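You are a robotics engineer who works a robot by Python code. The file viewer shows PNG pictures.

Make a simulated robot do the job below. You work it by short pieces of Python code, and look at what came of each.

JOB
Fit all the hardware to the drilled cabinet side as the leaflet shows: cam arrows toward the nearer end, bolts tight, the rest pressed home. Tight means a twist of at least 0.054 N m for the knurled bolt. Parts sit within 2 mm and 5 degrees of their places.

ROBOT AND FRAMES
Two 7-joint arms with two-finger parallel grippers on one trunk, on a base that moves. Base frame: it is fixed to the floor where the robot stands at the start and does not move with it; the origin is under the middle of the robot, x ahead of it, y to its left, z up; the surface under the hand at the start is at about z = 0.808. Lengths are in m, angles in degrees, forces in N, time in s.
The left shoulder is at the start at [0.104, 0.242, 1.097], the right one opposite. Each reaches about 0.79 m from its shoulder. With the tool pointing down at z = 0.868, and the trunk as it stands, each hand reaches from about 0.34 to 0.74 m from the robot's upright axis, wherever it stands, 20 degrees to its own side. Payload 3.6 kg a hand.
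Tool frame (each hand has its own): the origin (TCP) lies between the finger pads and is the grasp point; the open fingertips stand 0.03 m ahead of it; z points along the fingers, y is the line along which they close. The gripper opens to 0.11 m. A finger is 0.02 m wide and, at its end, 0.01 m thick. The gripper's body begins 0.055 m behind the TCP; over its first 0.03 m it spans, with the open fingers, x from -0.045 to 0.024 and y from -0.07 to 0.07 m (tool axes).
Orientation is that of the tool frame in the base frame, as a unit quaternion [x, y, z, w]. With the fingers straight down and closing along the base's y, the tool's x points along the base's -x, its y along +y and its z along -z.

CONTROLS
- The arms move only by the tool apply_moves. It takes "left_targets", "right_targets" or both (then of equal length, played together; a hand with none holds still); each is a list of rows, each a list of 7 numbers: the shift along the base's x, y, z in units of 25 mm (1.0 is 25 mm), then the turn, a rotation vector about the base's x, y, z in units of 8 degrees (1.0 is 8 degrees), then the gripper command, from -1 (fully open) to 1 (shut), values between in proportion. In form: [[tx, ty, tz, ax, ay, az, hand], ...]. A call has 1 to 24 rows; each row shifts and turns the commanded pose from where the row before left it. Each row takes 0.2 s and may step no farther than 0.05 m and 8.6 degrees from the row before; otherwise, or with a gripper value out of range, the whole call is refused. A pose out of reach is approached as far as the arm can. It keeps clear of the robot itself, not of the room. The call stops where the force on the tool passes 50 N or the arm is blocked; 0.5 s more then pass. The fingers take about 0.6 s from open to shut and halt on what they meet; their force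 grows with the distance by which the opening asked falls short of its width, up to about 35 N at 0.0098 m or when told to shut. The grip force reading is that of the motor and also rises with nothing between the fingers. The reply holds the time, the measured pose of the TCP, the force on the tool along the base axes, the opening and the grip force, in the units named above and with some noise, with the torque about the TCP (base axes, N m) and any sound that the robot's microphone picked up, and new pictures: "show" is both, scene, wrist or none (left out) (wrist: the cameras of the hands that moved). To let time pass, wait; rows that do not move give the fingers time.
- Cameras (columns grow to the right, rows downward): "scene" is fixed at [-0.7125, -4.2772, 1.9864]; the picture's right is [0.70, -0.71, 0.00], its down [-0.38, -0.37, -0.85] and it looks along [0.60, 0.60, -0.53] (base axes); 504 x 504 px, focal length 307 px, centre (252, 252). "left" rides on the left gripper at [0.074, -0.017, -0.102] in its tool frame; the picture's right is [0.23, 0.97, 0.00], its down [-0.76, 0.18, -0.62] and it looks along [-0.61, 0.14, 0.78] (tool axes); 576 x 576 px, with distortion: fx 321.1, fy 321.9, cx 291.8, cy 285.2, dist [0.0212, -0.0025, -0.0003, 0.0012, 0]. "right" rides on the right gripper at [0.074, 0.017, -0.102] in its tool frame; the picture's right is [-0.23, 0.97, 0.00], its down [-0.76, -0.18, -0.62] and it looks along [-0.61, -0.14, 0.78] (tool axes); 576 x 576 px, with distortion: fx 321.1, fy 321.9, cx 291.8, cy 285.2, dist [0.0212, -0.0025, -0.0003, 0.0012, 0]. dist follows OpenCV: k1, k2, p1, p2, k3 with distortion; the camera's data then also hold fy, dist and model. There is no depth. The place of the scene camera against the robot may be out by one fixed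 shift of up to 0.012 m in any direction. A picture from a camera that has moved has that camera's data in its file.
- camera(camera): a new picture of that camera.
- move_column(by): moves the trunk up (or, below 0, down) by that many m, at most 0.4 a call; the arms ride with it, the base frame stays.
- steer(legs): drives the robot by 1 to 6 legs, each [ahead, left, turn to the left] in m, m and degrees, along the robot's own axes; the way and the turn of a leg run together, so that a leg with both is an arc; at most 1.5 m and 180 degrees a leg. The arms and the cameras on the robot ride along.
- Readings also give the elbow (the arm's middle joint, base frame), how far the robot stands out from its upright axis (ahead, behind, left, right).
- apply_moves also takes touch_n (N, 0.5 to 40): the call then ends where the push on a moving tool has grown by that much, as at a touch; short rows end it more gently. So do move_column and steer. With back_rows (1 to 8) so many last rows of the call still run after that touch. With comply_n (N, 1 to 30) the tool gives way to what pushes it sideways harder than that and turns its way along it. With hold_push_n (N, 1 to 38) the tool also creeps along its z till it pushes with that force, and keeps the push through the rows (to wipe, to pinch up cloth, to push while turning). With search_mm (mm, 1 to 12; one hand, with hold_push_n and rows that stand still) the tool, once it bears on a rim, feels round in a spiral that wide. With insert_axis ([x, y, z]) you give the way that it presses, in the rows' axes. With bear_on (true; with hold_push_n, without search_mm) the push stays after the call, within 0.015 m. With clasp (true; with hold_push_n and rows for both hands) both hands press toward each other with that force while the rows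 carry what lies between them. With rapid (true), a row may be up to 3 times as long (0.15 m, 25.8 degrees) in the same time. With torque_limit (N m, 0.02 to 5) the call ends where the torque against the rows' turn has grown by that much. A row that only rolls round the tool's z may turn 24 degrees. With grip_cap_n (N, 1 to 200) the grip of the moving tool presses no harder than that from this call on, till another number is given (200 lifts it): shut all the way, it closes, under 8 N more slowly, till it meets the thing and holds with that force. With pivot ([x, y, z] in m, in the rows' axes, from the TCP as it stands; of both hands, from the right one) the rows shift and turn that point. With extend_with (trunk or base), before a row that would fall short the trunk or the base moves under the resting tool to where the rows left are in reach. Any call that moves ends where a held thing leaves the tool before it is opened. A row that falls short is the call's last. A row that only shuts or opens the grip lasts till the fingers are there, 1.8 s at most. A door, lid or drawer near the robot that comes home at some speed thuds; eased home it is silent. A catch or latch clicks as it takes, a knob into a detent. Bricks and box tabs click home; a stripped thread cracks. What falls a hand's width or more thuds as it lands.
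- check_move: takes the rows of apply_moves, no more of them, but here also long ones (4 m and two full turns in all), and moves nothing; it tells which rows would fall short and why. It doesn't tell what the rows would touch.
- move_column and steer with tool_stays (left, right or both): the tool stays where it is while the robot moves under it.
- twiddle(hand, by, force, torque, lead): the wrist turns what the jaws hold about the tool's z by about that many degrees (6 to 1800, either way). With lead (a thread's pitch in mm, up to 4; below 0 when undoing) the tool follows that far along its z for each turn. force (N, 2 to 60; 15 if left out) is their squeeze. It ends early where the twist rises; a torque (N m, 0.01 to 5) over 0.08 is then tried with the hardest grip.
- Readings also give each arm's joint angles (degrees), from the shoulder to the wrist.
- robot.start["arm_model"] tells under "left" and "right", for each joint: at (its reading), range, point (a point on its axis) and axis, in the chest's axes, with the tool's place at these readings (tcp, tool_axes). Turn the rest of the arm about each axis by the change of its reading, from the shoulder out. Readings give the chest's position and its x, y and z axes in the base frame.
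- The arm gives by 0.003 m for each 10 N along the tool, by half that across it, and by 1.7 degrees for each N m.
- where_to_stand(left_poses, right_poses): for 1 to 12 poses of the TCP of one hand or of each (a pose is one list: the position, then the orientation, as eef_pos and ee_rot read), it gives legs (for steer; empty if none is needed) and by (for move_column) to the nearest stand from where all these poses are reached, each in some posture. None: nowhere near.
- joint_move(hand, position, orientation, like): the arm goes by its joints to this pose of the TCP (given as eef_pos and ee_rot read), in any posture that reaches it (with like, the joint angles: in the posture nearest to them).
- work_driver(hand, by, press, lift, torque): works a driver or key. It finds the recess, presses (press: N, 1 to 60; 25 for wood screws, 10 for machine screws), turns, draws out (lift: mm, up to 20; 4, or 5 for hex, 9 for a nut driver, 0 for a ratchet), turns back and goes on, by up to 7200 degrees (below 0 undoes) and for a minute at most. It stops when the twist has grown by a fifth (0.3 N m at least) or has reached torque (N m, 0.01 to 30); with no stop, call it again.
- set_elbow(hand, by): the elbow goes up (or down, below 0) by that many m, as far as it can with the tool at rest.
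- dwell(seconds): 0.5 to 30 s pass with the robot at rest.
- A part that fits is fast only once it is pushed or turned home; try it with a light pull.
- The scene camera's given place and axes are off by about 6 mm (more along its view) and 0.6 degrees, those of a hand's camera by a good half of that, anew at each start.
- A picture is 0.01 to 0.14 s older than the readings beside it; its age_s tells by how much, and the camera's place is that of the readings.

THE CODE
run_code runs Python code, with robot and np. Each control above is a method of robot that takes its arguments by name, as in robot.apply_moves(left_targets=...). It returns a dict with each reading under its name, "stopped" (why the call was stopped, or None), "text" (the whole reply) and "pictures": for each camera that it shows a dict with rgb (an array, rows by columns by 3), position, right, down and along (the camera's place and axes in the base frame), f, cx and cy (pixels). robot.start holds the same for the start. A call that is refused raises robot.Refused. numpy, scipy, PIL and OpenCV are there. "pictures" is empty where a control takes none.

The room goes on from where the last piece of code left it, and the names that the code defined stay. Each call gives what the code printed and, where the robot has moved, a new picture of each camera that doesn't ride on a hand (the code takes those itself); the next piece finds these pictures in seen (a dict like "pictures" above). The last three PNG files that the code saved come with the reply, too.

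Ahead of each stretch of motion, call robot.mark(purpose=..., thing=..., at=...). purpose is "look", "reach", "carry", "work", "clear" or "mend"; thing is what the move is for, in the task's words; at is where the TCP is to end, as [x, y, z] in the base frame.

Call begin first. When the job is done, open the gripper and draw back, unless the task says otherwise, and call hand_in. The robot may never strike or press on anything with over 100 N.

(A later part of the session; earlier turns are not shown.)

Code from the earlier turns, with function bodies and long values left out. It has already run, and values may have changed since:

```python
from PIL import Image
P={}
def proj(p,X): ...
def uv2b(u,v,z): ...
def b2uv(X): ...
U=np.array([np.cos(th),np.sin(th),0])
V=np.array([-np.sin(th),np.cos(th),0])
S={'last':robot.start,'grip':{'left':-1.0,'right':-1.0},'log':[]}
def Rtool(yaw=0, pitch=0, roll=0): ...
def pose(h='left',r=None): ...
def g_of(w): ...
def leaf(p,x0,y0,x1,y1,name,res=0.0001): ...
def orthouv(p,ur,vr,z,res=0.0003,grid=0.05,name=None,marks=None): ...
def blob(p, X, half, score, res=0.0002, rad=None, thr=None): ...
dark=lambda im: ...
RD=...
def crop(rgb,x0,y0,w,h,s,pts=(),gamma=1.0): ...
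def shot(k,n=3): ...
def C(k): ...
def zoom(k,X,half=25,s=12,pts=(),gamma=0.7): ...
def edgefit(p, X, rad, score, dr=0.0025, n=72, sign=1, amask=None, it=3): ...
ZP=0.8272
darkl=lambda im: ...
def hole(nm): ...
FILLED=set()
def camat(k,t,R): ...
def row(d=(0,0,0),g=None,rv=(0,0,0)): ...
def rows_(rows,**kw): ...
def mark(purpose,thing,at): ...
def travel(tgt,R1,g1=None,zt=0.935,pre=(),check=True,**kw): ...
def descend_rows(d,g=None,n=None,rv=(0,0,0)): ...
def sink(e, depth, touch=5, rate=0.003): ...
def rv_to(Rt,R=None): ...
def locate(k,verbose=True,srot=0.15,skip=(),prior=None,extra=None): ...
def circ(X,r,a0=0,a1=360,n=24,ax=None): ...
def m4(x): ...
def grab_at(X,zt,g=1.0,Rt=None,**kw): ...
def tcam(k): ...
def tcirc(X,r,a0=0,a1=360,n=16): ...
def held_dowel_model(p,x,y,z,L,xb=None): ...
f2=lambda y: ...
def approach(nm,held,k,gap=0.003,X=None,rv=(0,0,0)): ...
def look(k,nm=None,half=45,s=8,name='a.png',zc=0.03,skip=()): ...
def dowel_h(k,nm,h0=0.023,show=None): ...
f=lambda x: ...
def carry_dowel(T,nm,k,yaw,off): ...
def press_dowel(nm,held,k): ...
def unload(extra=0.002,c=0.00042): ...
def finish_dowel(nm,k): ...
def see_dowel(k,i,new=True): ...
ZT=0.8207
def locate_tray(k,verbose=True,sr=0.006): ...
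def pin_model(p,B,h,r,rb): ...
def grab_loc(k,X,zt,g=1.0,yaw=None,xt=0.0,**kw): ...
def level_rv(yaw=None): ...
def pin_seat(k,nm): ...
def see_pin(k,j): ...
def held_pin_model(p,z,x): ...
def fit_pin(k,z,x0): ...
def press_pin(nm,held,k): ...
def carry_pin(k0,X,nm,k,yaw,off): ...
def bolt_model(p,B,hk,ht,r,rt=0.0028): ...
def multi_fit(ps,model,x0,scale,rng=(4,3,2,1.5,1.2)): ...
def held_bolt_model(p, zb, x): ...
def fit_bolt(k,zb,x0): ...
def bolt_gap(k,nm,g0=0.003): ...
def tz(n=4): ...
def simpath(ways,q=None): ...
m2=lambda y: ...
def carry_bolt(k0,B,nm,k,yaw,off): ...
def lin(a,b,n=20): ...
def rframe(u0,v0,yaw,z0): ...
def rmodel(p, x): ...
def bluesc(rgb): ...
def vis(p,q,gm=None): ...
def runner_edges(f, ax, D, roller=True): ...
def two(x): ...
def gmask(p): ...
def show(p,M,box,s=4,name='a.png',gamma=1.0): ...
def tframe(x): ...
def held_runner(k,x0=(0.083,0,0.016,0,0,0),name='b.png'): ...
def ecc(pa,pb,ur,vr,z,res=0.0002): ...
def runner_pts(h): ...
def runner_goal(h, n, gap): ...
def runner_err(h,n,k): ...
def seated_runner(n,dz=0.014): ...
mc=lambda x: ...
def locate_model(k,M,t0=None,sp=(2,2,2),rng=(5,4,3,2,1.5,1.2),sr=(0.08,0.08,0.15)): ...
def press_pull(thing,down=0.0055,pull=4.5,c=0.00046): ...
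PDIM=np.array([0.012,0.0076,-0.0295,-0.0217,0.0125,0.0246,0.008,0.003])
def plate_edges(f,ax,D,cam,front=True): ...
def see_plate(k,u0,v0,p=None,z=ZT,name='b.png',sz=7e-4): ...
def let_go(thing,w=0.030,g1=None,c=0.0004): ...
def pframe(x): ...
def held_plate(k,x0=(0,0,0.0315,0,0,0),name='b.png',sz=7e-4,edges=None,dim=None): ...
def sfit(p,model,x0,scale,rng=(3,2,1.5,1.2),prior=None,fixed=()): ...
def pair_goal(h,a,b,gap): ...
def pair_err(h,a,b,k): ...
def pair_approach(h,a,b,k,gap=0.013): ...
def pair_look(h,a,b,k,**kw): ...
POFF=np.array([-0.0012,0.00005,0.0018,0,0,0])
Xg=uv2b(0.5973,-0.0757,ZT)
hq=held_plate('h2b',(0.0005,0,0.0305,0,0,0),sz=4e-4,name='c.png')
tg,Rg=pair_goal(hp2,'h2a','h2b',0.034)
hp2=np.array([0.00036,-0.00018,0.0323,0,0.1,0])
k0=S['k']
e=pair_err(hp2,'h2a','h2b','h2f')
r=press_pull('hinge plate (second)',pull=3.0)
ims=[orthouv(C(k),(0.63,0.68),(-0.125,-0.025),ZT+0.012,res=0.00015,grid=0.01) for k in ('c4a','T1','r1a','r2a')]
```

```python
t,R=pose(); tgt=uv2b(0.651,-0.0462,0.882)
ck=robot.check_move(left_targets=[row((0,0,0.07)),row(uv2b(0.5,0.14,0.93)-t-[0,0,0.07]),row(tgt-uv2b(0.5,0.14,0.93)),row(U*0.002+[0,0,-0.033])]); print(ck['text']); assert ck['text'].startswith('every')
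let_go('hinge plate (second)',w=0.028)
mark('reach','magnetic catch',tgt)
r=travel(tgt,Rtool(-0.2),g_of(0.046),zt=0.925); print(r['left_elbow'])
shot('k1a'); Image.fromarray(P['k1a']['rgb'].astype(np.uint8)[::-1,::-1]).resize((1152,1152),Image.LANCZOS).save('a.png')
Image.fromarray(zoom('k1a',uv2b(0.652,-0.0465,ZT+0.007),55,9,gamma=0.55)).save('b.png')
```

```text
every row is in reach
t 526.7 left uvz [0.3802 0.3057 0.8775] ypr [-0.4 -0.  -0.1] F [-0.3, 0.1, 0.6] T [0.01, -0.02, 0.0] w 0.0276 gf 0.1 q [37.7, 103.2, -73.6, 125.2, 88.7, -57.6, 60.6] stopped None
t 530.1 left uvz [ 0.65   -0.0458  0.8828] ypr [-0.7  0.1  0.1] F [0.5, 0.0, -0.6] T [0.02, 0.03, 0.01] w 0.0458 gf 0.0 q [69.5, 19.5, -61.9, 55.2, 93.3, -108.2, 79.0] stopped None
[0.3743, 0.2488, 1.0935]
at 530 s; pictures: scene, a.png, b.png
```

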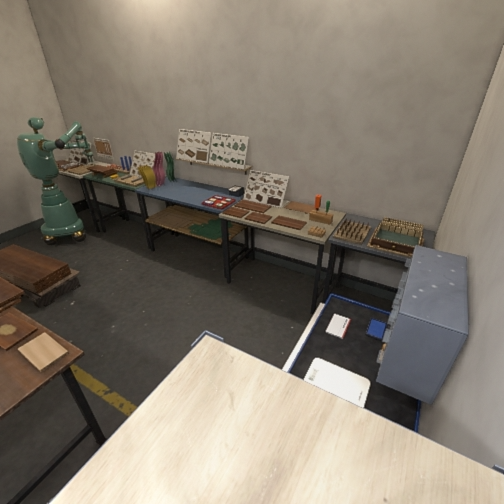

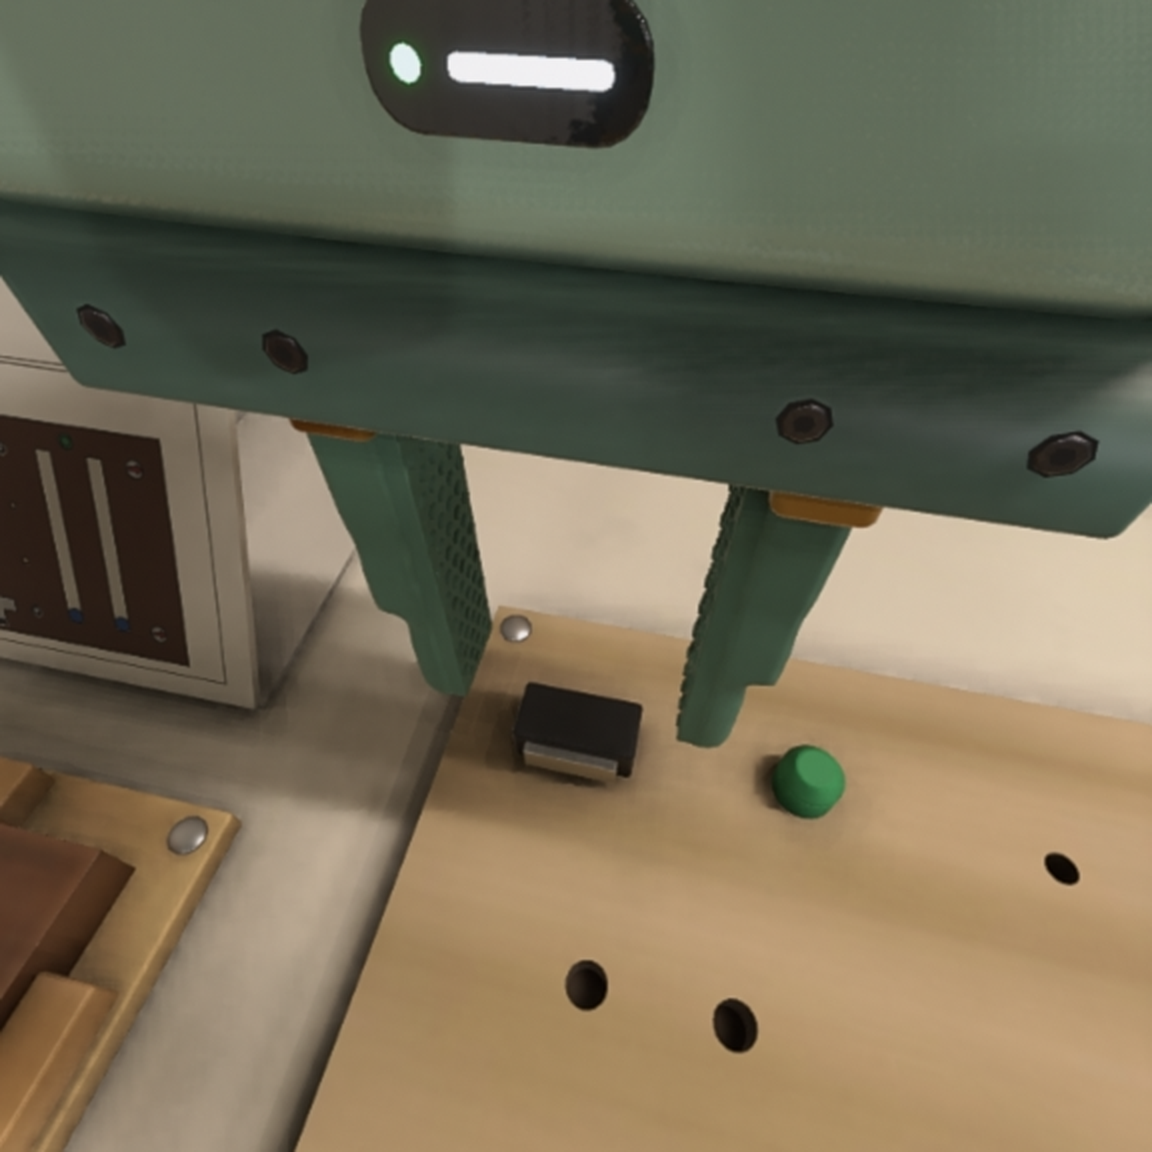

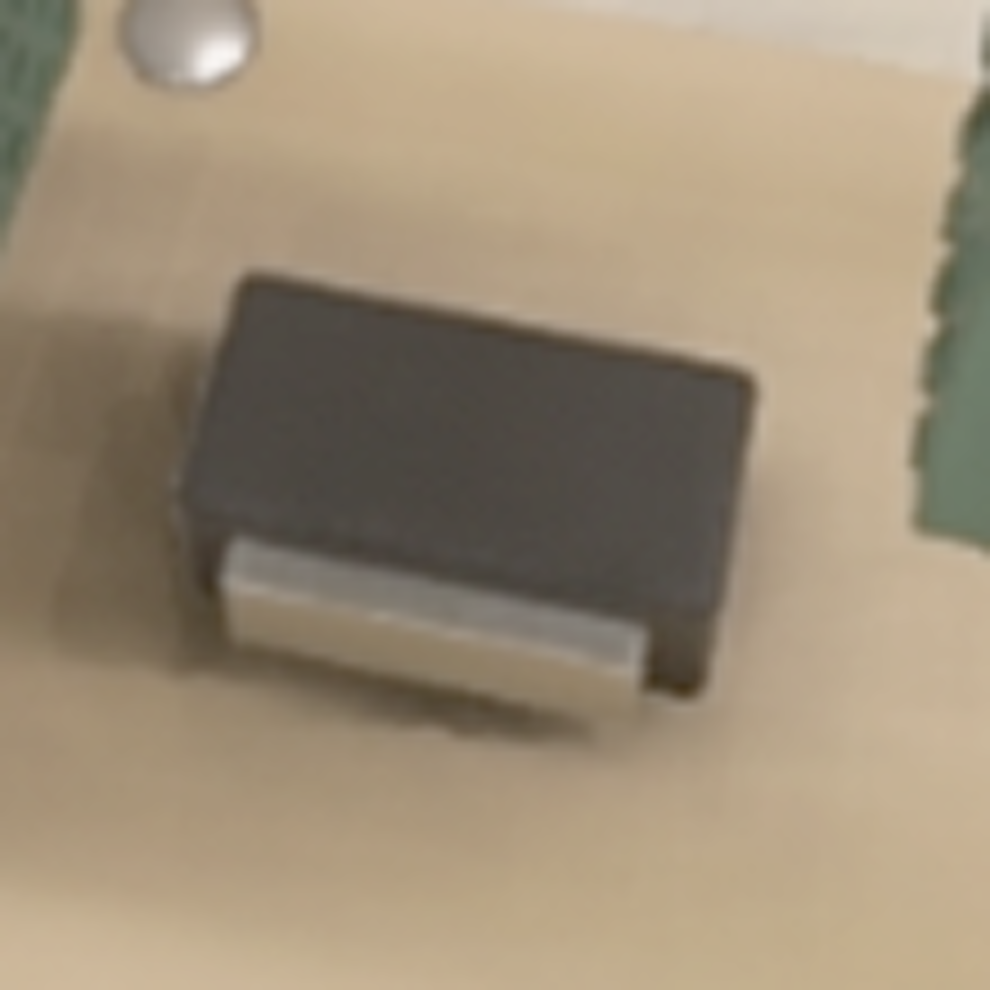

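```python
def catch_edges(f,ax,D,cam):
    e1,e2=ax; L,Wd,H,sl,sh,st=D; out=[]; cy=np.dot(cam-f(0,0,0),e2); ez=np.cross(e1,e2)
    out.append((lin(f(Wd-0.0002,-L+0.0015,H-0.0002),f(Wd-0.0002,L-0.0015,H-0.0002),22),e1))
    out.append((lin(f(-Wd,-sl+0.001,sh),f(-Wd,sl-0.001,sh),18),-e1))
    for s_ in (1,-1):
        if s_*cy<L:
            out.append((lin(f(-Wd+0.001,s_*(L-0.0001),H-0.0003),f(Wd-0.001,s_*(L-0.0001),H-0.0003),12),s_*e2))
            out.append((lin(f(-Wd,s_*L,0.002),f(-Wd,s_*L,H-0.002),6),s_*e2))
            out.append((lin(f(-Wd-st+0.0006,s_*sl,sh),f(-Wd-0.0006,s_*sl,sh),4),-s_*e2))
        else:
            out.append((lin(f(-Wd+0.001,s_*L,0.0003),f(Wd-0.001,s_*L,0.0003),12),s_*e2))
            out.append((lin(f(Wd-0.0002,s_*(L-0.0002),0.002),f(Wd-0.0002,s_*(L-0.0002),H-0.002),8),s_*e2))
            out.append((lin(f(-Wd,s_*(sl+0.0012),0.0002),f(-Wd,s_*(L-0.0008),0.0002),4),-e1))
    return out
ims=[]
for k in ('k1a','r2a','c4a','T1'):
    p=C(k); x0=np.array([0.652,-0.0465,-0.15,0.015,0.0075,0.013,0.012,0.011,0.003]); m=lambda x:catch_edges(*rframe(x[0],x[1],x[2],ZT),x[3:],p['position'])
    x,e=sfit(p,m,x0,np.r_[1e-3,1e-3,.3,[1e-3]*6],rng=(4,3,2,1.5,1.2),prior=(x0,np.r_[3e-3,3e-3,0.5,1e-3,1e-3,2e-3,1e-3,2e-3,2e-4])); print(k,np.round(x*np.r_[1e3,1e3,1,[1e3]*6],1).tolist(),round(e,2))
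    c=proj(p,uv2b(x[0],x[1],ZT+0.005))[0].astype(int); c=np.clip(c,50,526); ims.append(show(p,m(x),(c[0]-50,c[1]-50,c[0]+50,c[1]+50),6,None,gamma=0.6))
Image.fromarray(np.vstack([np.hstack(ims[:2]),np.hstack(ims[2:])])).save('a.png')
```

```text
Traceback (most recent call last):
  File "code153", line 18, in <module>
    x,e=sfit(p,m,x0,np.r_[1e-3,1e-3,.3,[1e-3]*6],rng=(4,3,2,1.5,1.2),prior=(x0,np.r_[3e-3,3e-3,0.5,1e-3,1e-3,2e-3,1e-3,2e-3,2e-4])); print(k,np.round(x*np.r_[1e3,1e3,1,[1e3]*6],1).tolist(),round(e,2))
        ~~~~^^^^^^^^^^^^^^^^^^^^^^^^^^^^^^^^^^^^^^^^^^^^^^^^^^^^^^^^^^^^^^^^^^^^^^^^^^^^^^^^^^^^^^^^^^^^^^^^^^^^^^^^^^^^^^^^^^^^^^^
  File "code144", line 19, in sfit
    so=least_squares(f,x[free]/scale[free]); x=full(so.x)
  File "code144", line 17, in f
    z=full(y); r_=((np.vstack([proj(p,q) for q,_ in model(z)])-E)*N).sum(1)*w; r_=np.sign(r_)*0.35*np.sqrt(np.log1p((r_/0.35)**2))
                    ~~~~~~~~~~~~~~~~~~~~~~~~~~~~~~~~~~~~~~~~~~^~
ValueError: operands could not be broadcast together with shapes (86,2) (84,2)
at 530 s; pictures: none, as the robot has not moved
```

```python
def catch_edges(f,ax,D,cam):
    e1,e2=ax; L,Wd,H,sl,sh,st=D; out=[]; cy=np.dot(cam-f(0,0,0),e2)
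    out.append((lin(f(Wd-0.0002,-L+0.0015,H-0.0002),f(Wd-0.0002,L-0.0015,H-0.0002),22),e1))
    out.append((lin(f(-Wd,-sl+0.001,sh),f(-Wd,sl-0.001,sh),18),-e1))
    for s_ in (1,-1):
        if s_*cy<0.023:
            out.append((lin(f(-Wd+0.001,s_*(L-0.0001),H-0.0003),f(Wd-0.001,s_*(L-0.0001),H-0.0003),12),s_*e2))
            out.append((lin(f(-Wd,s_*L,0.002),f(-Wd,s_*L,H-0.002),6),s_*e2))
            out.append((lin(f(-Wd-st+0.0006,s_*sl,sh),f(-Wd-0.0006,s_*sl,sh),4),-s_*e2))
        else:
            out.append((lin(f(-Wd+0.001,s_*L,0.0003),f(Wd-0.001,s_*L,0.0003),12),s_*e2))
            out.append((lin(f(Wd-0.0002,s_*(L-0.0002),0.002),f(Wd-0.0002,s_*(L-0.0002),H-0.002),8),s_*e2))
        if s_*cy>0: out.append((lin(f(-Wd,s_*(sl+0.0012),0.0002),f(-Wd,s_*(L-0.0008),0.0002),4),-e1))
    return out
ims=[]
for k in ('k1a','r2a','c4a','T1'):
    p=C(k); x0=np.array([0.652,-0.0465,-0.15,0.015,0.0075,0.013,0.012,0.011,0.003]); m=lambda x:catch_edges(*rframe(x[0],x[1],x[2],ZT),x[3:],p['position'])
    x,e=sfit(p,m,x0,np.r_[1e-3,1e-3,.3,[1e-3]*6],rng=(4,3,2,1.5,1.2),prior=(x0,np.r_[3e-3,3e-3,0.5,1e-3,1e-3,2e-3,1e-3,2e-3,2e-4])); print(k,np.round(x*np.r_[1e3,1e3,1,[1e3]*6],1).tolist(),round(e,2))
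    c=proj(p,uv2b(x[0],x[1],ZT+0.005))[0].astype(int); c=np.clip(c,50,526); ims.append(show(p,m(x),(c[0]-50,c[1]-50,c[0]+50,c[1]+50),6,None,gamma=0.6))
Image.fromarray(np.vstack([np.hstack(ims[:2]),np.hstack(ims[2:])])).save('a.png')
p=C('k1a')
for v_ in (-0.0596,-0.0914):
    c0,rb,*_=blob(p,uv2b(0.597,v_,ZT),0.010,dark,rad=0.0045); c,rr_,e=edgefit(p,c0,rb,darkl,dr=0.0012); print('tray hole',np.round(b2uv(c),4),round(rr_,4),round(e,2))
```

```text
k1a [652.7, -45.4, -0.3, 16.0, 8.2, 11.2, 12.2, 9.0, 3.0] 0.06
r2a [653.2, -46.1, -0.1, 15.6, 7.5, 13.1, 12.7, 9.6, 3.0] 0.02
c4a [652.0, -46.7, -0.1, 15.7, 7.3, 13.9, 12.3, 9.2, 3.0] 0.08
T1 [652.9, -46.6, -0.2, 15.8, 7.8, 12.6, 12.4, 9.3, 3.0] 0.06
tray hole [ 0.597  -0.0592  0.8207] 0.0045 0.0
tray hole [ 0.5969 -0.0911  0.8207] 0.0045 0.01
at 530 s; pictures: a.png
```

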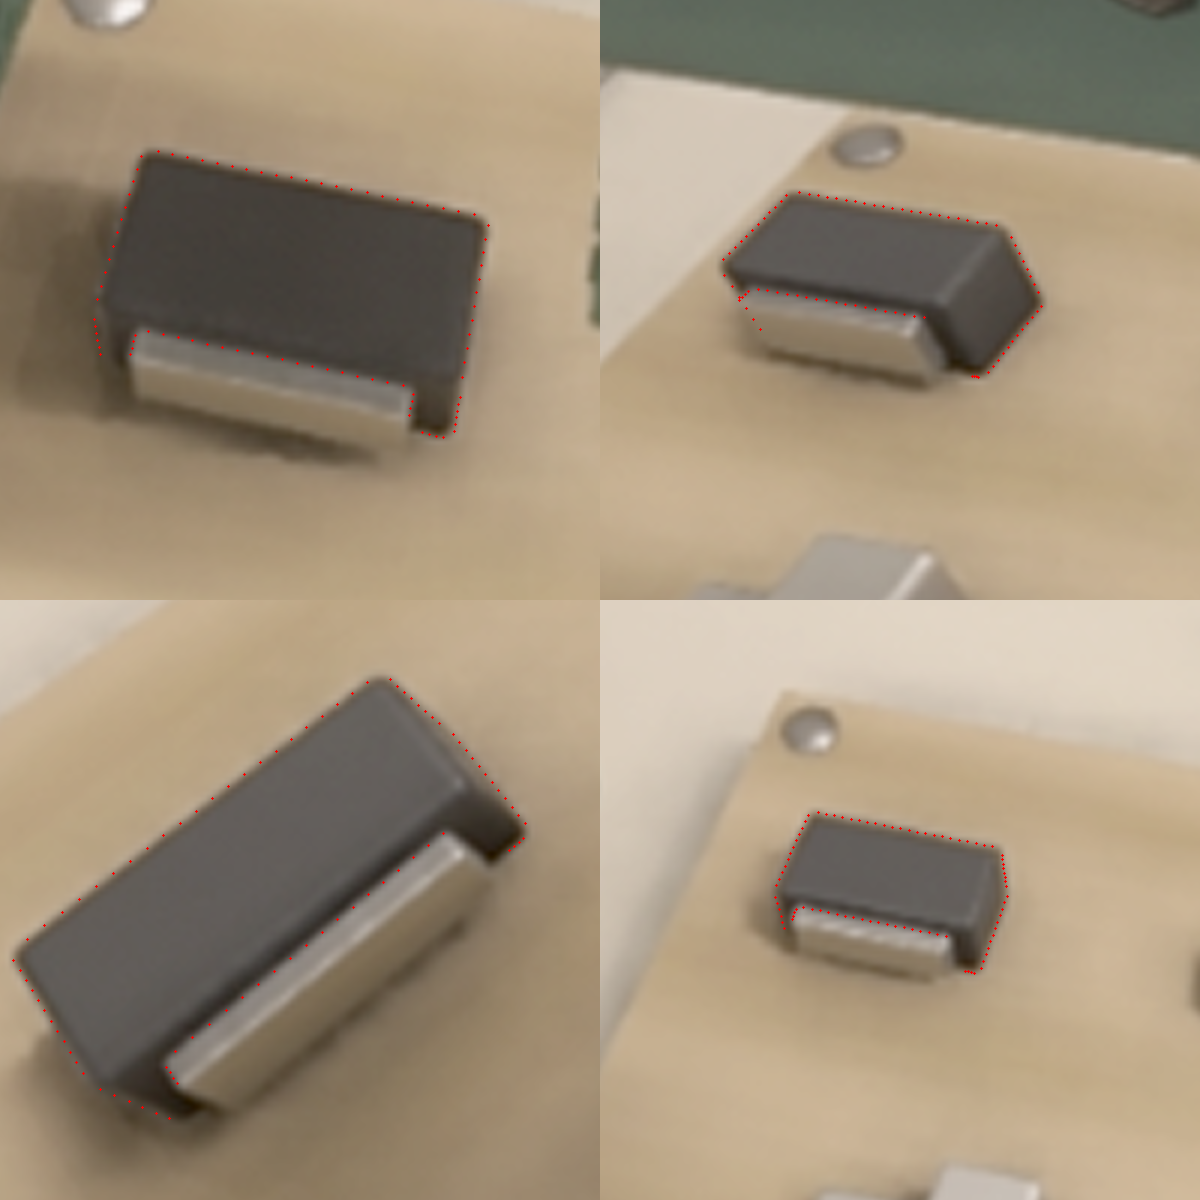

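```python
KDIM=np.array([0.0157,0.0076,0.013,0.0122,0.0093,0.003])
p=C('k1a'); x0=np.array([0.652,-0.0453,-0.2]); x,e=sfit(p,lambda x:catch_edges(*rframe(x[0],x[1],x[2],ZT),KDIM,p['position']),x0,[1e-3,1e-3,.3]); print(np.round(x,4),e)
Xg=uv2b(x[0],x[1],ZT); mark('reach','magnetic catch',Xg+[0,0,0.0305])
r=grab_at(Xg,0.0305,Rt=Rtool(-0.25)); assert 0.028<r['left_width']<0.033
shot('k1b'); hk=held_plate('k1b',(0,0,pose()[0][2]-ZT,0,0,0),sz=2e-4,name='c.png',edges=catch_edges,dim=KDIM)
tg,Rg=pair_goal(np.r_[hk[:3],0,0,0],'ka','kb',0.034)
mark('carry','magnetic catch',pair_goal(hk,'ka','kb',0)[0])
r=travel(tg-U*0.0005-V*0.0015,Rtool(-0.2),zt=0.93,pre=[row((0,0,z_)) for z_ in (0.003,0.005,0.008)]); print(r['left_elbow'])
shot('k1d'); S['k']='k1d'; Image.fromarray(P['k1d']['rgb'].astype(np.uint8)[::-1,::-1]).resize((1152,1152),Image.LANCZOS).save('a.png')
t,R=locate('k1d'); print(P['k1d']['det'].keys()); hh=held_plate('k1d',hk,sz=2e-4,edges=catch_edges,dim=KDIM); pair_err(hk,'ka','kb','k1d');
```

```text
[ 0.6522 -0.0457 -0.5701] 0.18242000808953107
t 531.8 left uvz [ 0.6539 -0.0461  0.8517] ypr [-0.1 -0.4 -0.2] F [-0.3, 0.4, 2.0] T [-0.03, 0.01, -0.02] w 0.0308 gf 35.0 q [67.9, 16.6, -61.9, 48.0, 89.4, -102.2, 73.1] stopped None
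   | left_mean force: [0.1, -0.37, 0.58]
held [-0.18, 0.15, 30.76, 0.07, -0.24, 0.01] 0.23
t 536.3 left uvz [0.363  0.3807 0.8914] ypr [-0.1  0.2 -0.3] F [-0.5, -0.8, -0.1] T [0.03, -0.02, 0.01] w 0.0308 gf 35.4 q [37.0, 112.2, -78.8, 118.5, 98.8, -46.9, 37.8] stopped None
[0.0586, 0.4681, 1.3034]
locate k1d dpos [1.19 1.31 0.63] drot [ 0.01 -0.01  0.18] n 3 rms 0.03 {}
dict_keys(['ka', 'kb', 'pN3'])
held [-0.04, 0.14, 30.52, 0.16, -0.46, 0.02] 0.2
to go ka [  1.12  -0.07 -34.04] kb [  1.07  -0.07 -34.11]
at 536 s; pictures: scene, c.png, a.png, b.png
```

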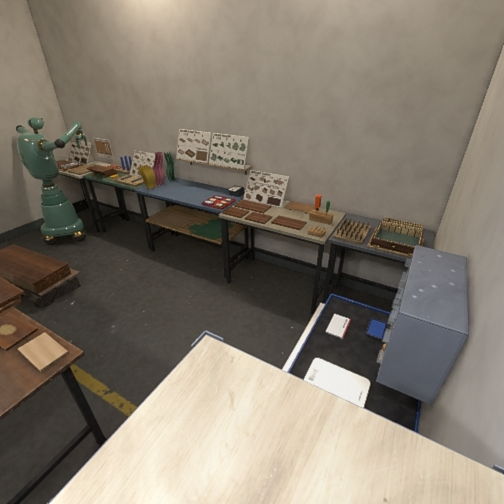

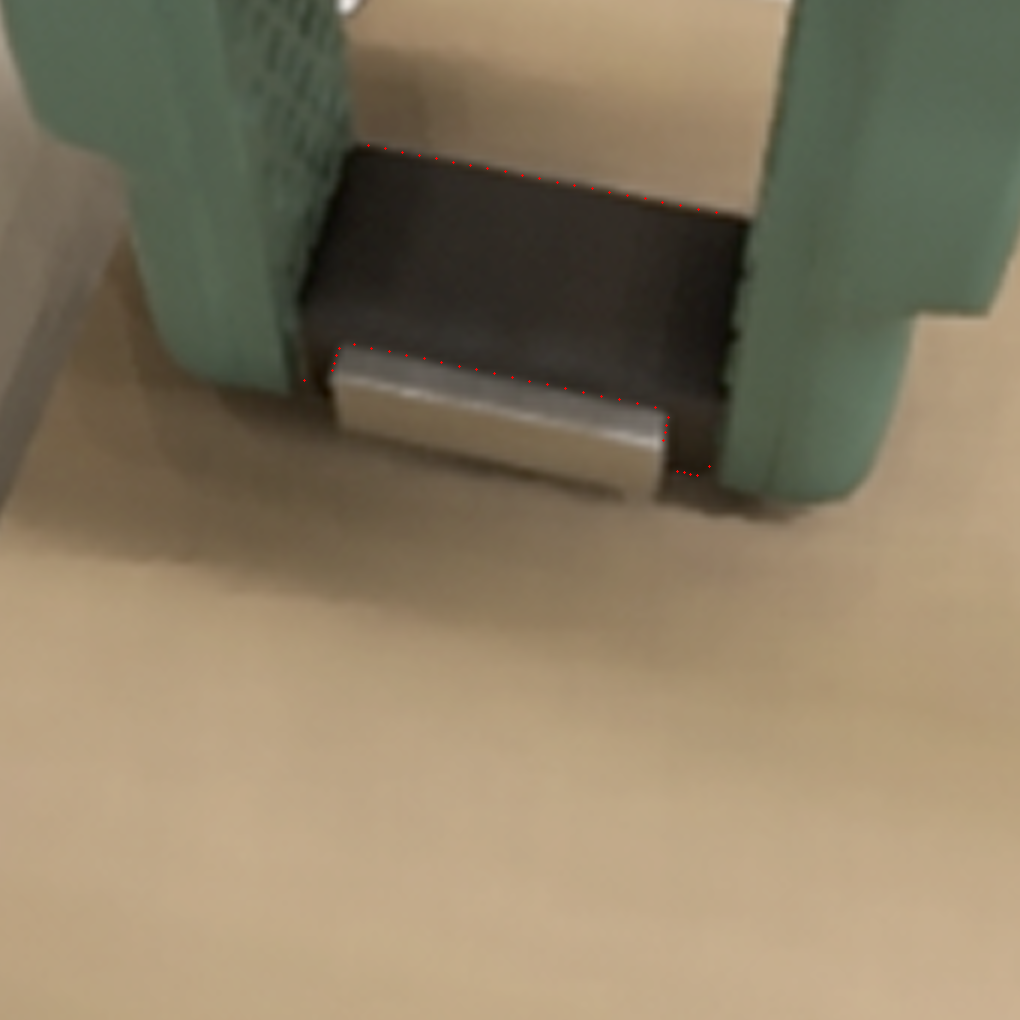

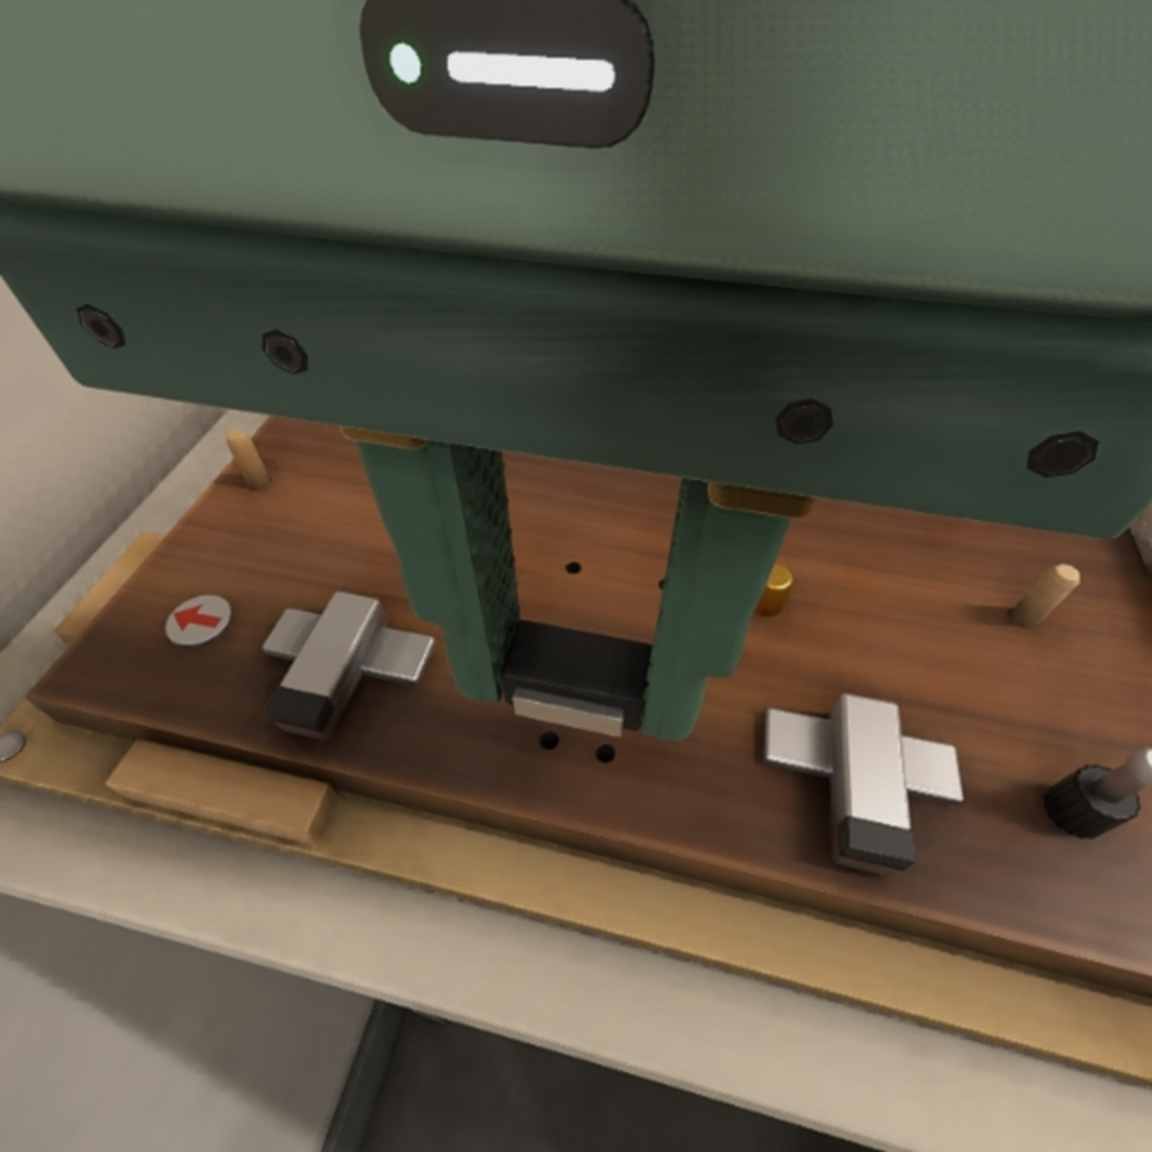

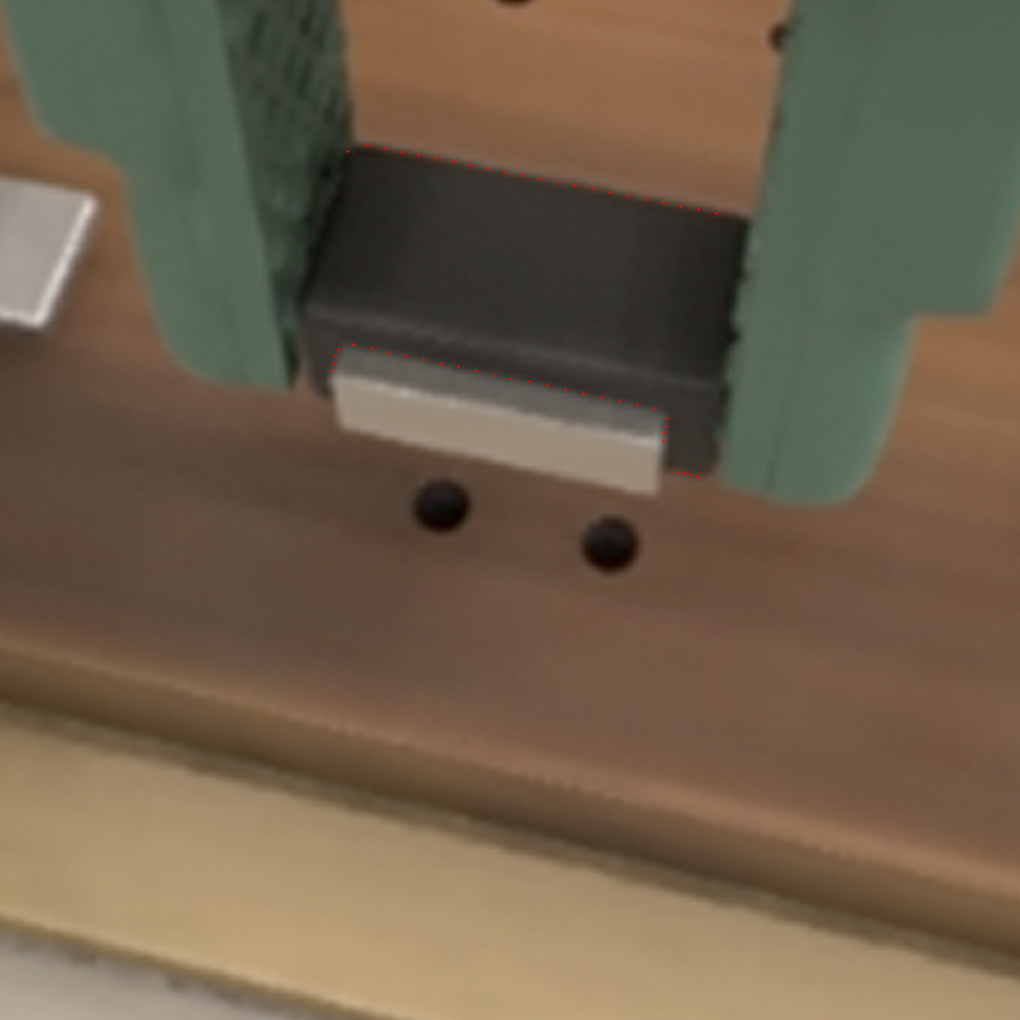

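```python
hk=np.array([-0.0003,0.0,0.031,0,0,0])
pk=camat('k1d',*P['k1d']['loc']); MK=[]
for v_ in (0.457,0.307):
    x=see_plate('k1d',0.3800,v_,p=pk,z=ZP+0.0012,sz=3e-4,name=None); MK+=plate_edges(*rframe(*x),PDIM,pk['position'])
mc=lambda x:[(circ(hole('cNL')+U*x[0]+V*x[1]+[0,0,0.0015],x[2],n=30),None)]
xcam,e=sfit(pk,mc,[0,0,0.0095],np.array([1e-3]*3),rng=(2,1.5,1.2)); print('cam',np.round(xcam*1e3,2),e)
MK+=mc(xcam)+[(circ(hole(n),0.0025,n=24),None) for n in ('pN3',)]
t1=P['k1d']['loc']; locate_model('k1d',MK,t0=t1[0],sp=(1,1,1),rng=(2,1.5,1.2)); P['k1d']['loc']=t1
FILLED.update(['ka','kb'])
t,R=t1; tg,Rg=pair_goal(hk,'ka','kb',0.012)
rows_(descend_rows(tg-t,rv=rv_to(Rg,R))); shot('k1e'); S['k']='k1e'
t,R=locate_model('k1e',MK,t0=t+RD['k1e'][0]-RD['k1d'][0],sp=(1,1,0.7),sr=(0.05,0.05,0.15),rng=(3,2,1.5,1.2)); e=pair_err(hk,'ka','kb','k1e')
show(camat('k1e',t,R),MK,(40,80,530,340),3);
```

```text
plate [0.3796, 0.4564, 0.2341, 0.8288] 0.1
plate [0.3799, 0.3072, 0.225, 0.8281] 0.1
cam [ 0.35 -0.24  9.66] 0.08565575090857744
model locate k1d dpos [1.23 1.42 0.68] drot [-0.04  0.05  0.15] e 0.1
t 537.3 left uvz [0.3651 0.3802 0.8695] ypr [-0.1 -0.2  0.1] F [0.1, -0.5, -0.3] T [-0.01, 0.01, 0.01] w 0.0308 gf 34.9 q [35.9, 108.8, -79.8, 116.4, 95.1, -45.5, 40.0] stopped None
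model locate k1e dpos [0.56 1.75 0.6 ] drot [-0.02  0.01  0.23] e 0.1
to go ka [-1.400e-01  1.000e-02 -1.192e+01] kb [-2.300e-01  1.000e-02 -1.188e+01]
at 537 s; pictures: scene, a.png
```

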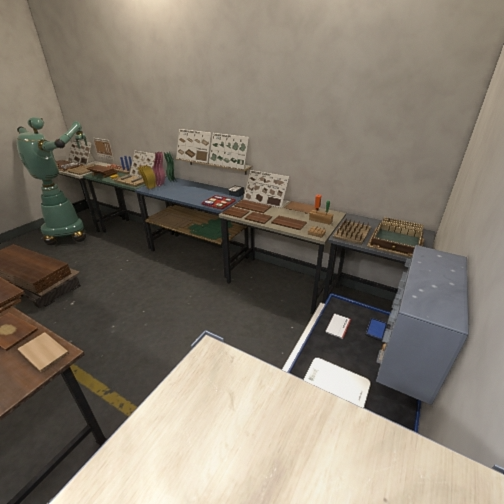

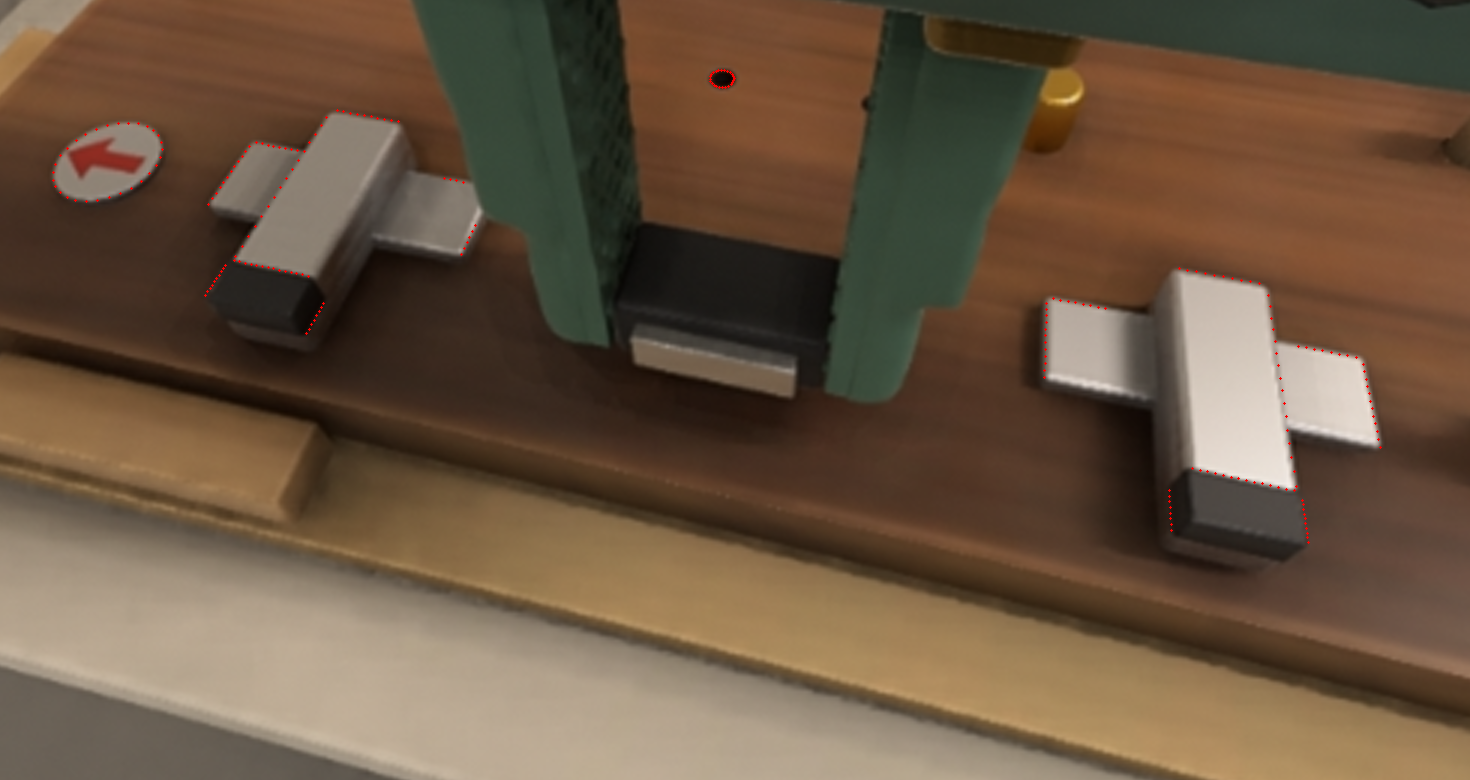

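```python
r=sink(e,0.0155,touch=6)
shot('k1f'); t,R=locate_model('k1f',MK,t0=P['k1e']['loc'][0]+RD['k1f'][0]-RD['k1e'][0],sp=(1,1,0.7),sr=(0.05,0.05,0.15),rng=(3,2,1.5,1.2)); S['k']='k1f'
hh=held_plate('k1f',hk,sz=2e-4,edges=catch_edges,dim=KDIM); e=pair_err(hk,'ka','kb','k1f')
```

```text
t 539.4 left uvz [0.3652 0.3815 0.8586] ypr [-0.1 -0.2  0. ] F [-0.8, 1.3, -1.0] T [-0.15, 0.04, 0.02] w 0.0308 gf 34.5 q [35.2, 106.9, -80.5, 114.8, 93.8, -44.2, 40.1] stopped stopped in row 7 (left hand): the force on the tool changed by as much as was asked; the commanded pose now lies on the row's line, as far along as the tool got
   | heard: snap | stopped in row 7 (left hand): the force on the tool changed by as much as was asked; the commanded pose now lies on the row's line, as far along as the tool got
model locate k1f dpos [ 1.08  0.65 -1.23] drot [-0.05  0.03  0.22] e 0.14
held [-0.08, 0.18, 30.79, 0.1, -0.24, 0.01] 0.2
to go ka [-0.79 -0.12  0.83] kb [-0.88 -0.12  0.83]
at 539 s; pictures: scene, b.png
```

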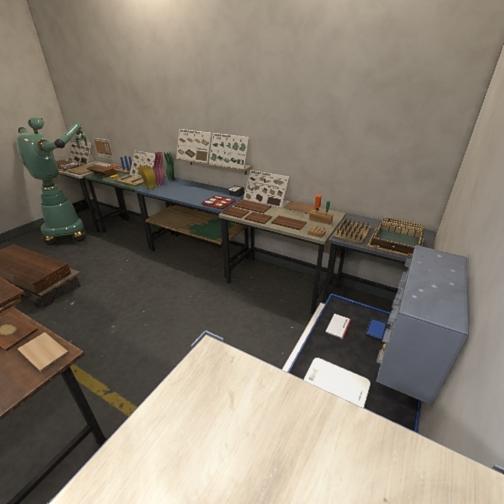

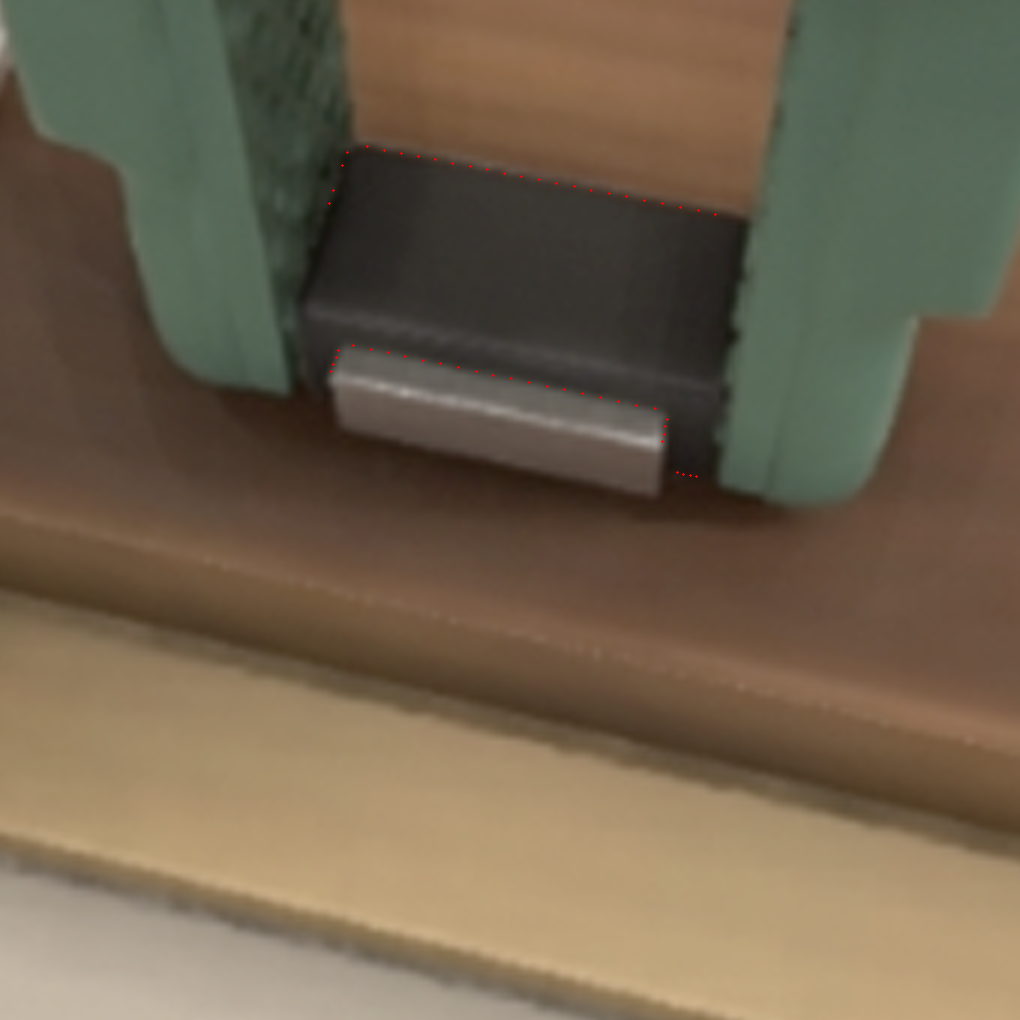

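```python
r=press_pull('magnetic catch',pull=2.5)
ims=[]
for k in ('k1a','k1b','c4a','T1','r2a','c3a'):
    p=C(k); c=np.clip(proj(p,uv2b(0.652,-0.1053,ZT+0.006))[0].astype(int),30,546); ims.append(crop(P[k]['rgb'],c[0]-30,c[1]-30,60,60,8,gamma=0.6)[::-1,::-1])
Image.fromarray(np.vstack([np.hstack(ims[:3]),np.hstack(ims[3:])])).save('a.png')
for k in ('L1','L3'): Image.fromarray(leaf(P[k],0,300,1400,1150,None,res=0.0003)).save(k+'.png')
```

```text
t 540.6 left uvz [0.3653 0.3814 0.8585] ypr [-0.1 -0.2  0.1] F [0.8, 3.1, 11.3] T [-0.16, 0.2, -0.02] w 0.0308 gf 35.1 q [35.1, 106.8, -80.4, 114.7, 93.8, -44.3, 40.2] stopped None
   | left_mean force: [0.32, 3.34, 11.84]
t 541.9 left uvz [0.3653 0.3814 0.8585] ypr [-0.1 -0.3  0. ] F [2.4, 2.7, -5.3] T [-0.13, 0.08, 0.01] w 0.0308 gf 34.8 q [35.0, 106.9, -80.4, 115.0, 93.6, -44.3, 40.4] stopped None
   | left_mean force: [1.57, 2.56, -4.59]
sank 0.1 under 11.84 rose 0.0 under -4.59
at 542 s; pictures: scene, a.png, L1.png, L3.png
```

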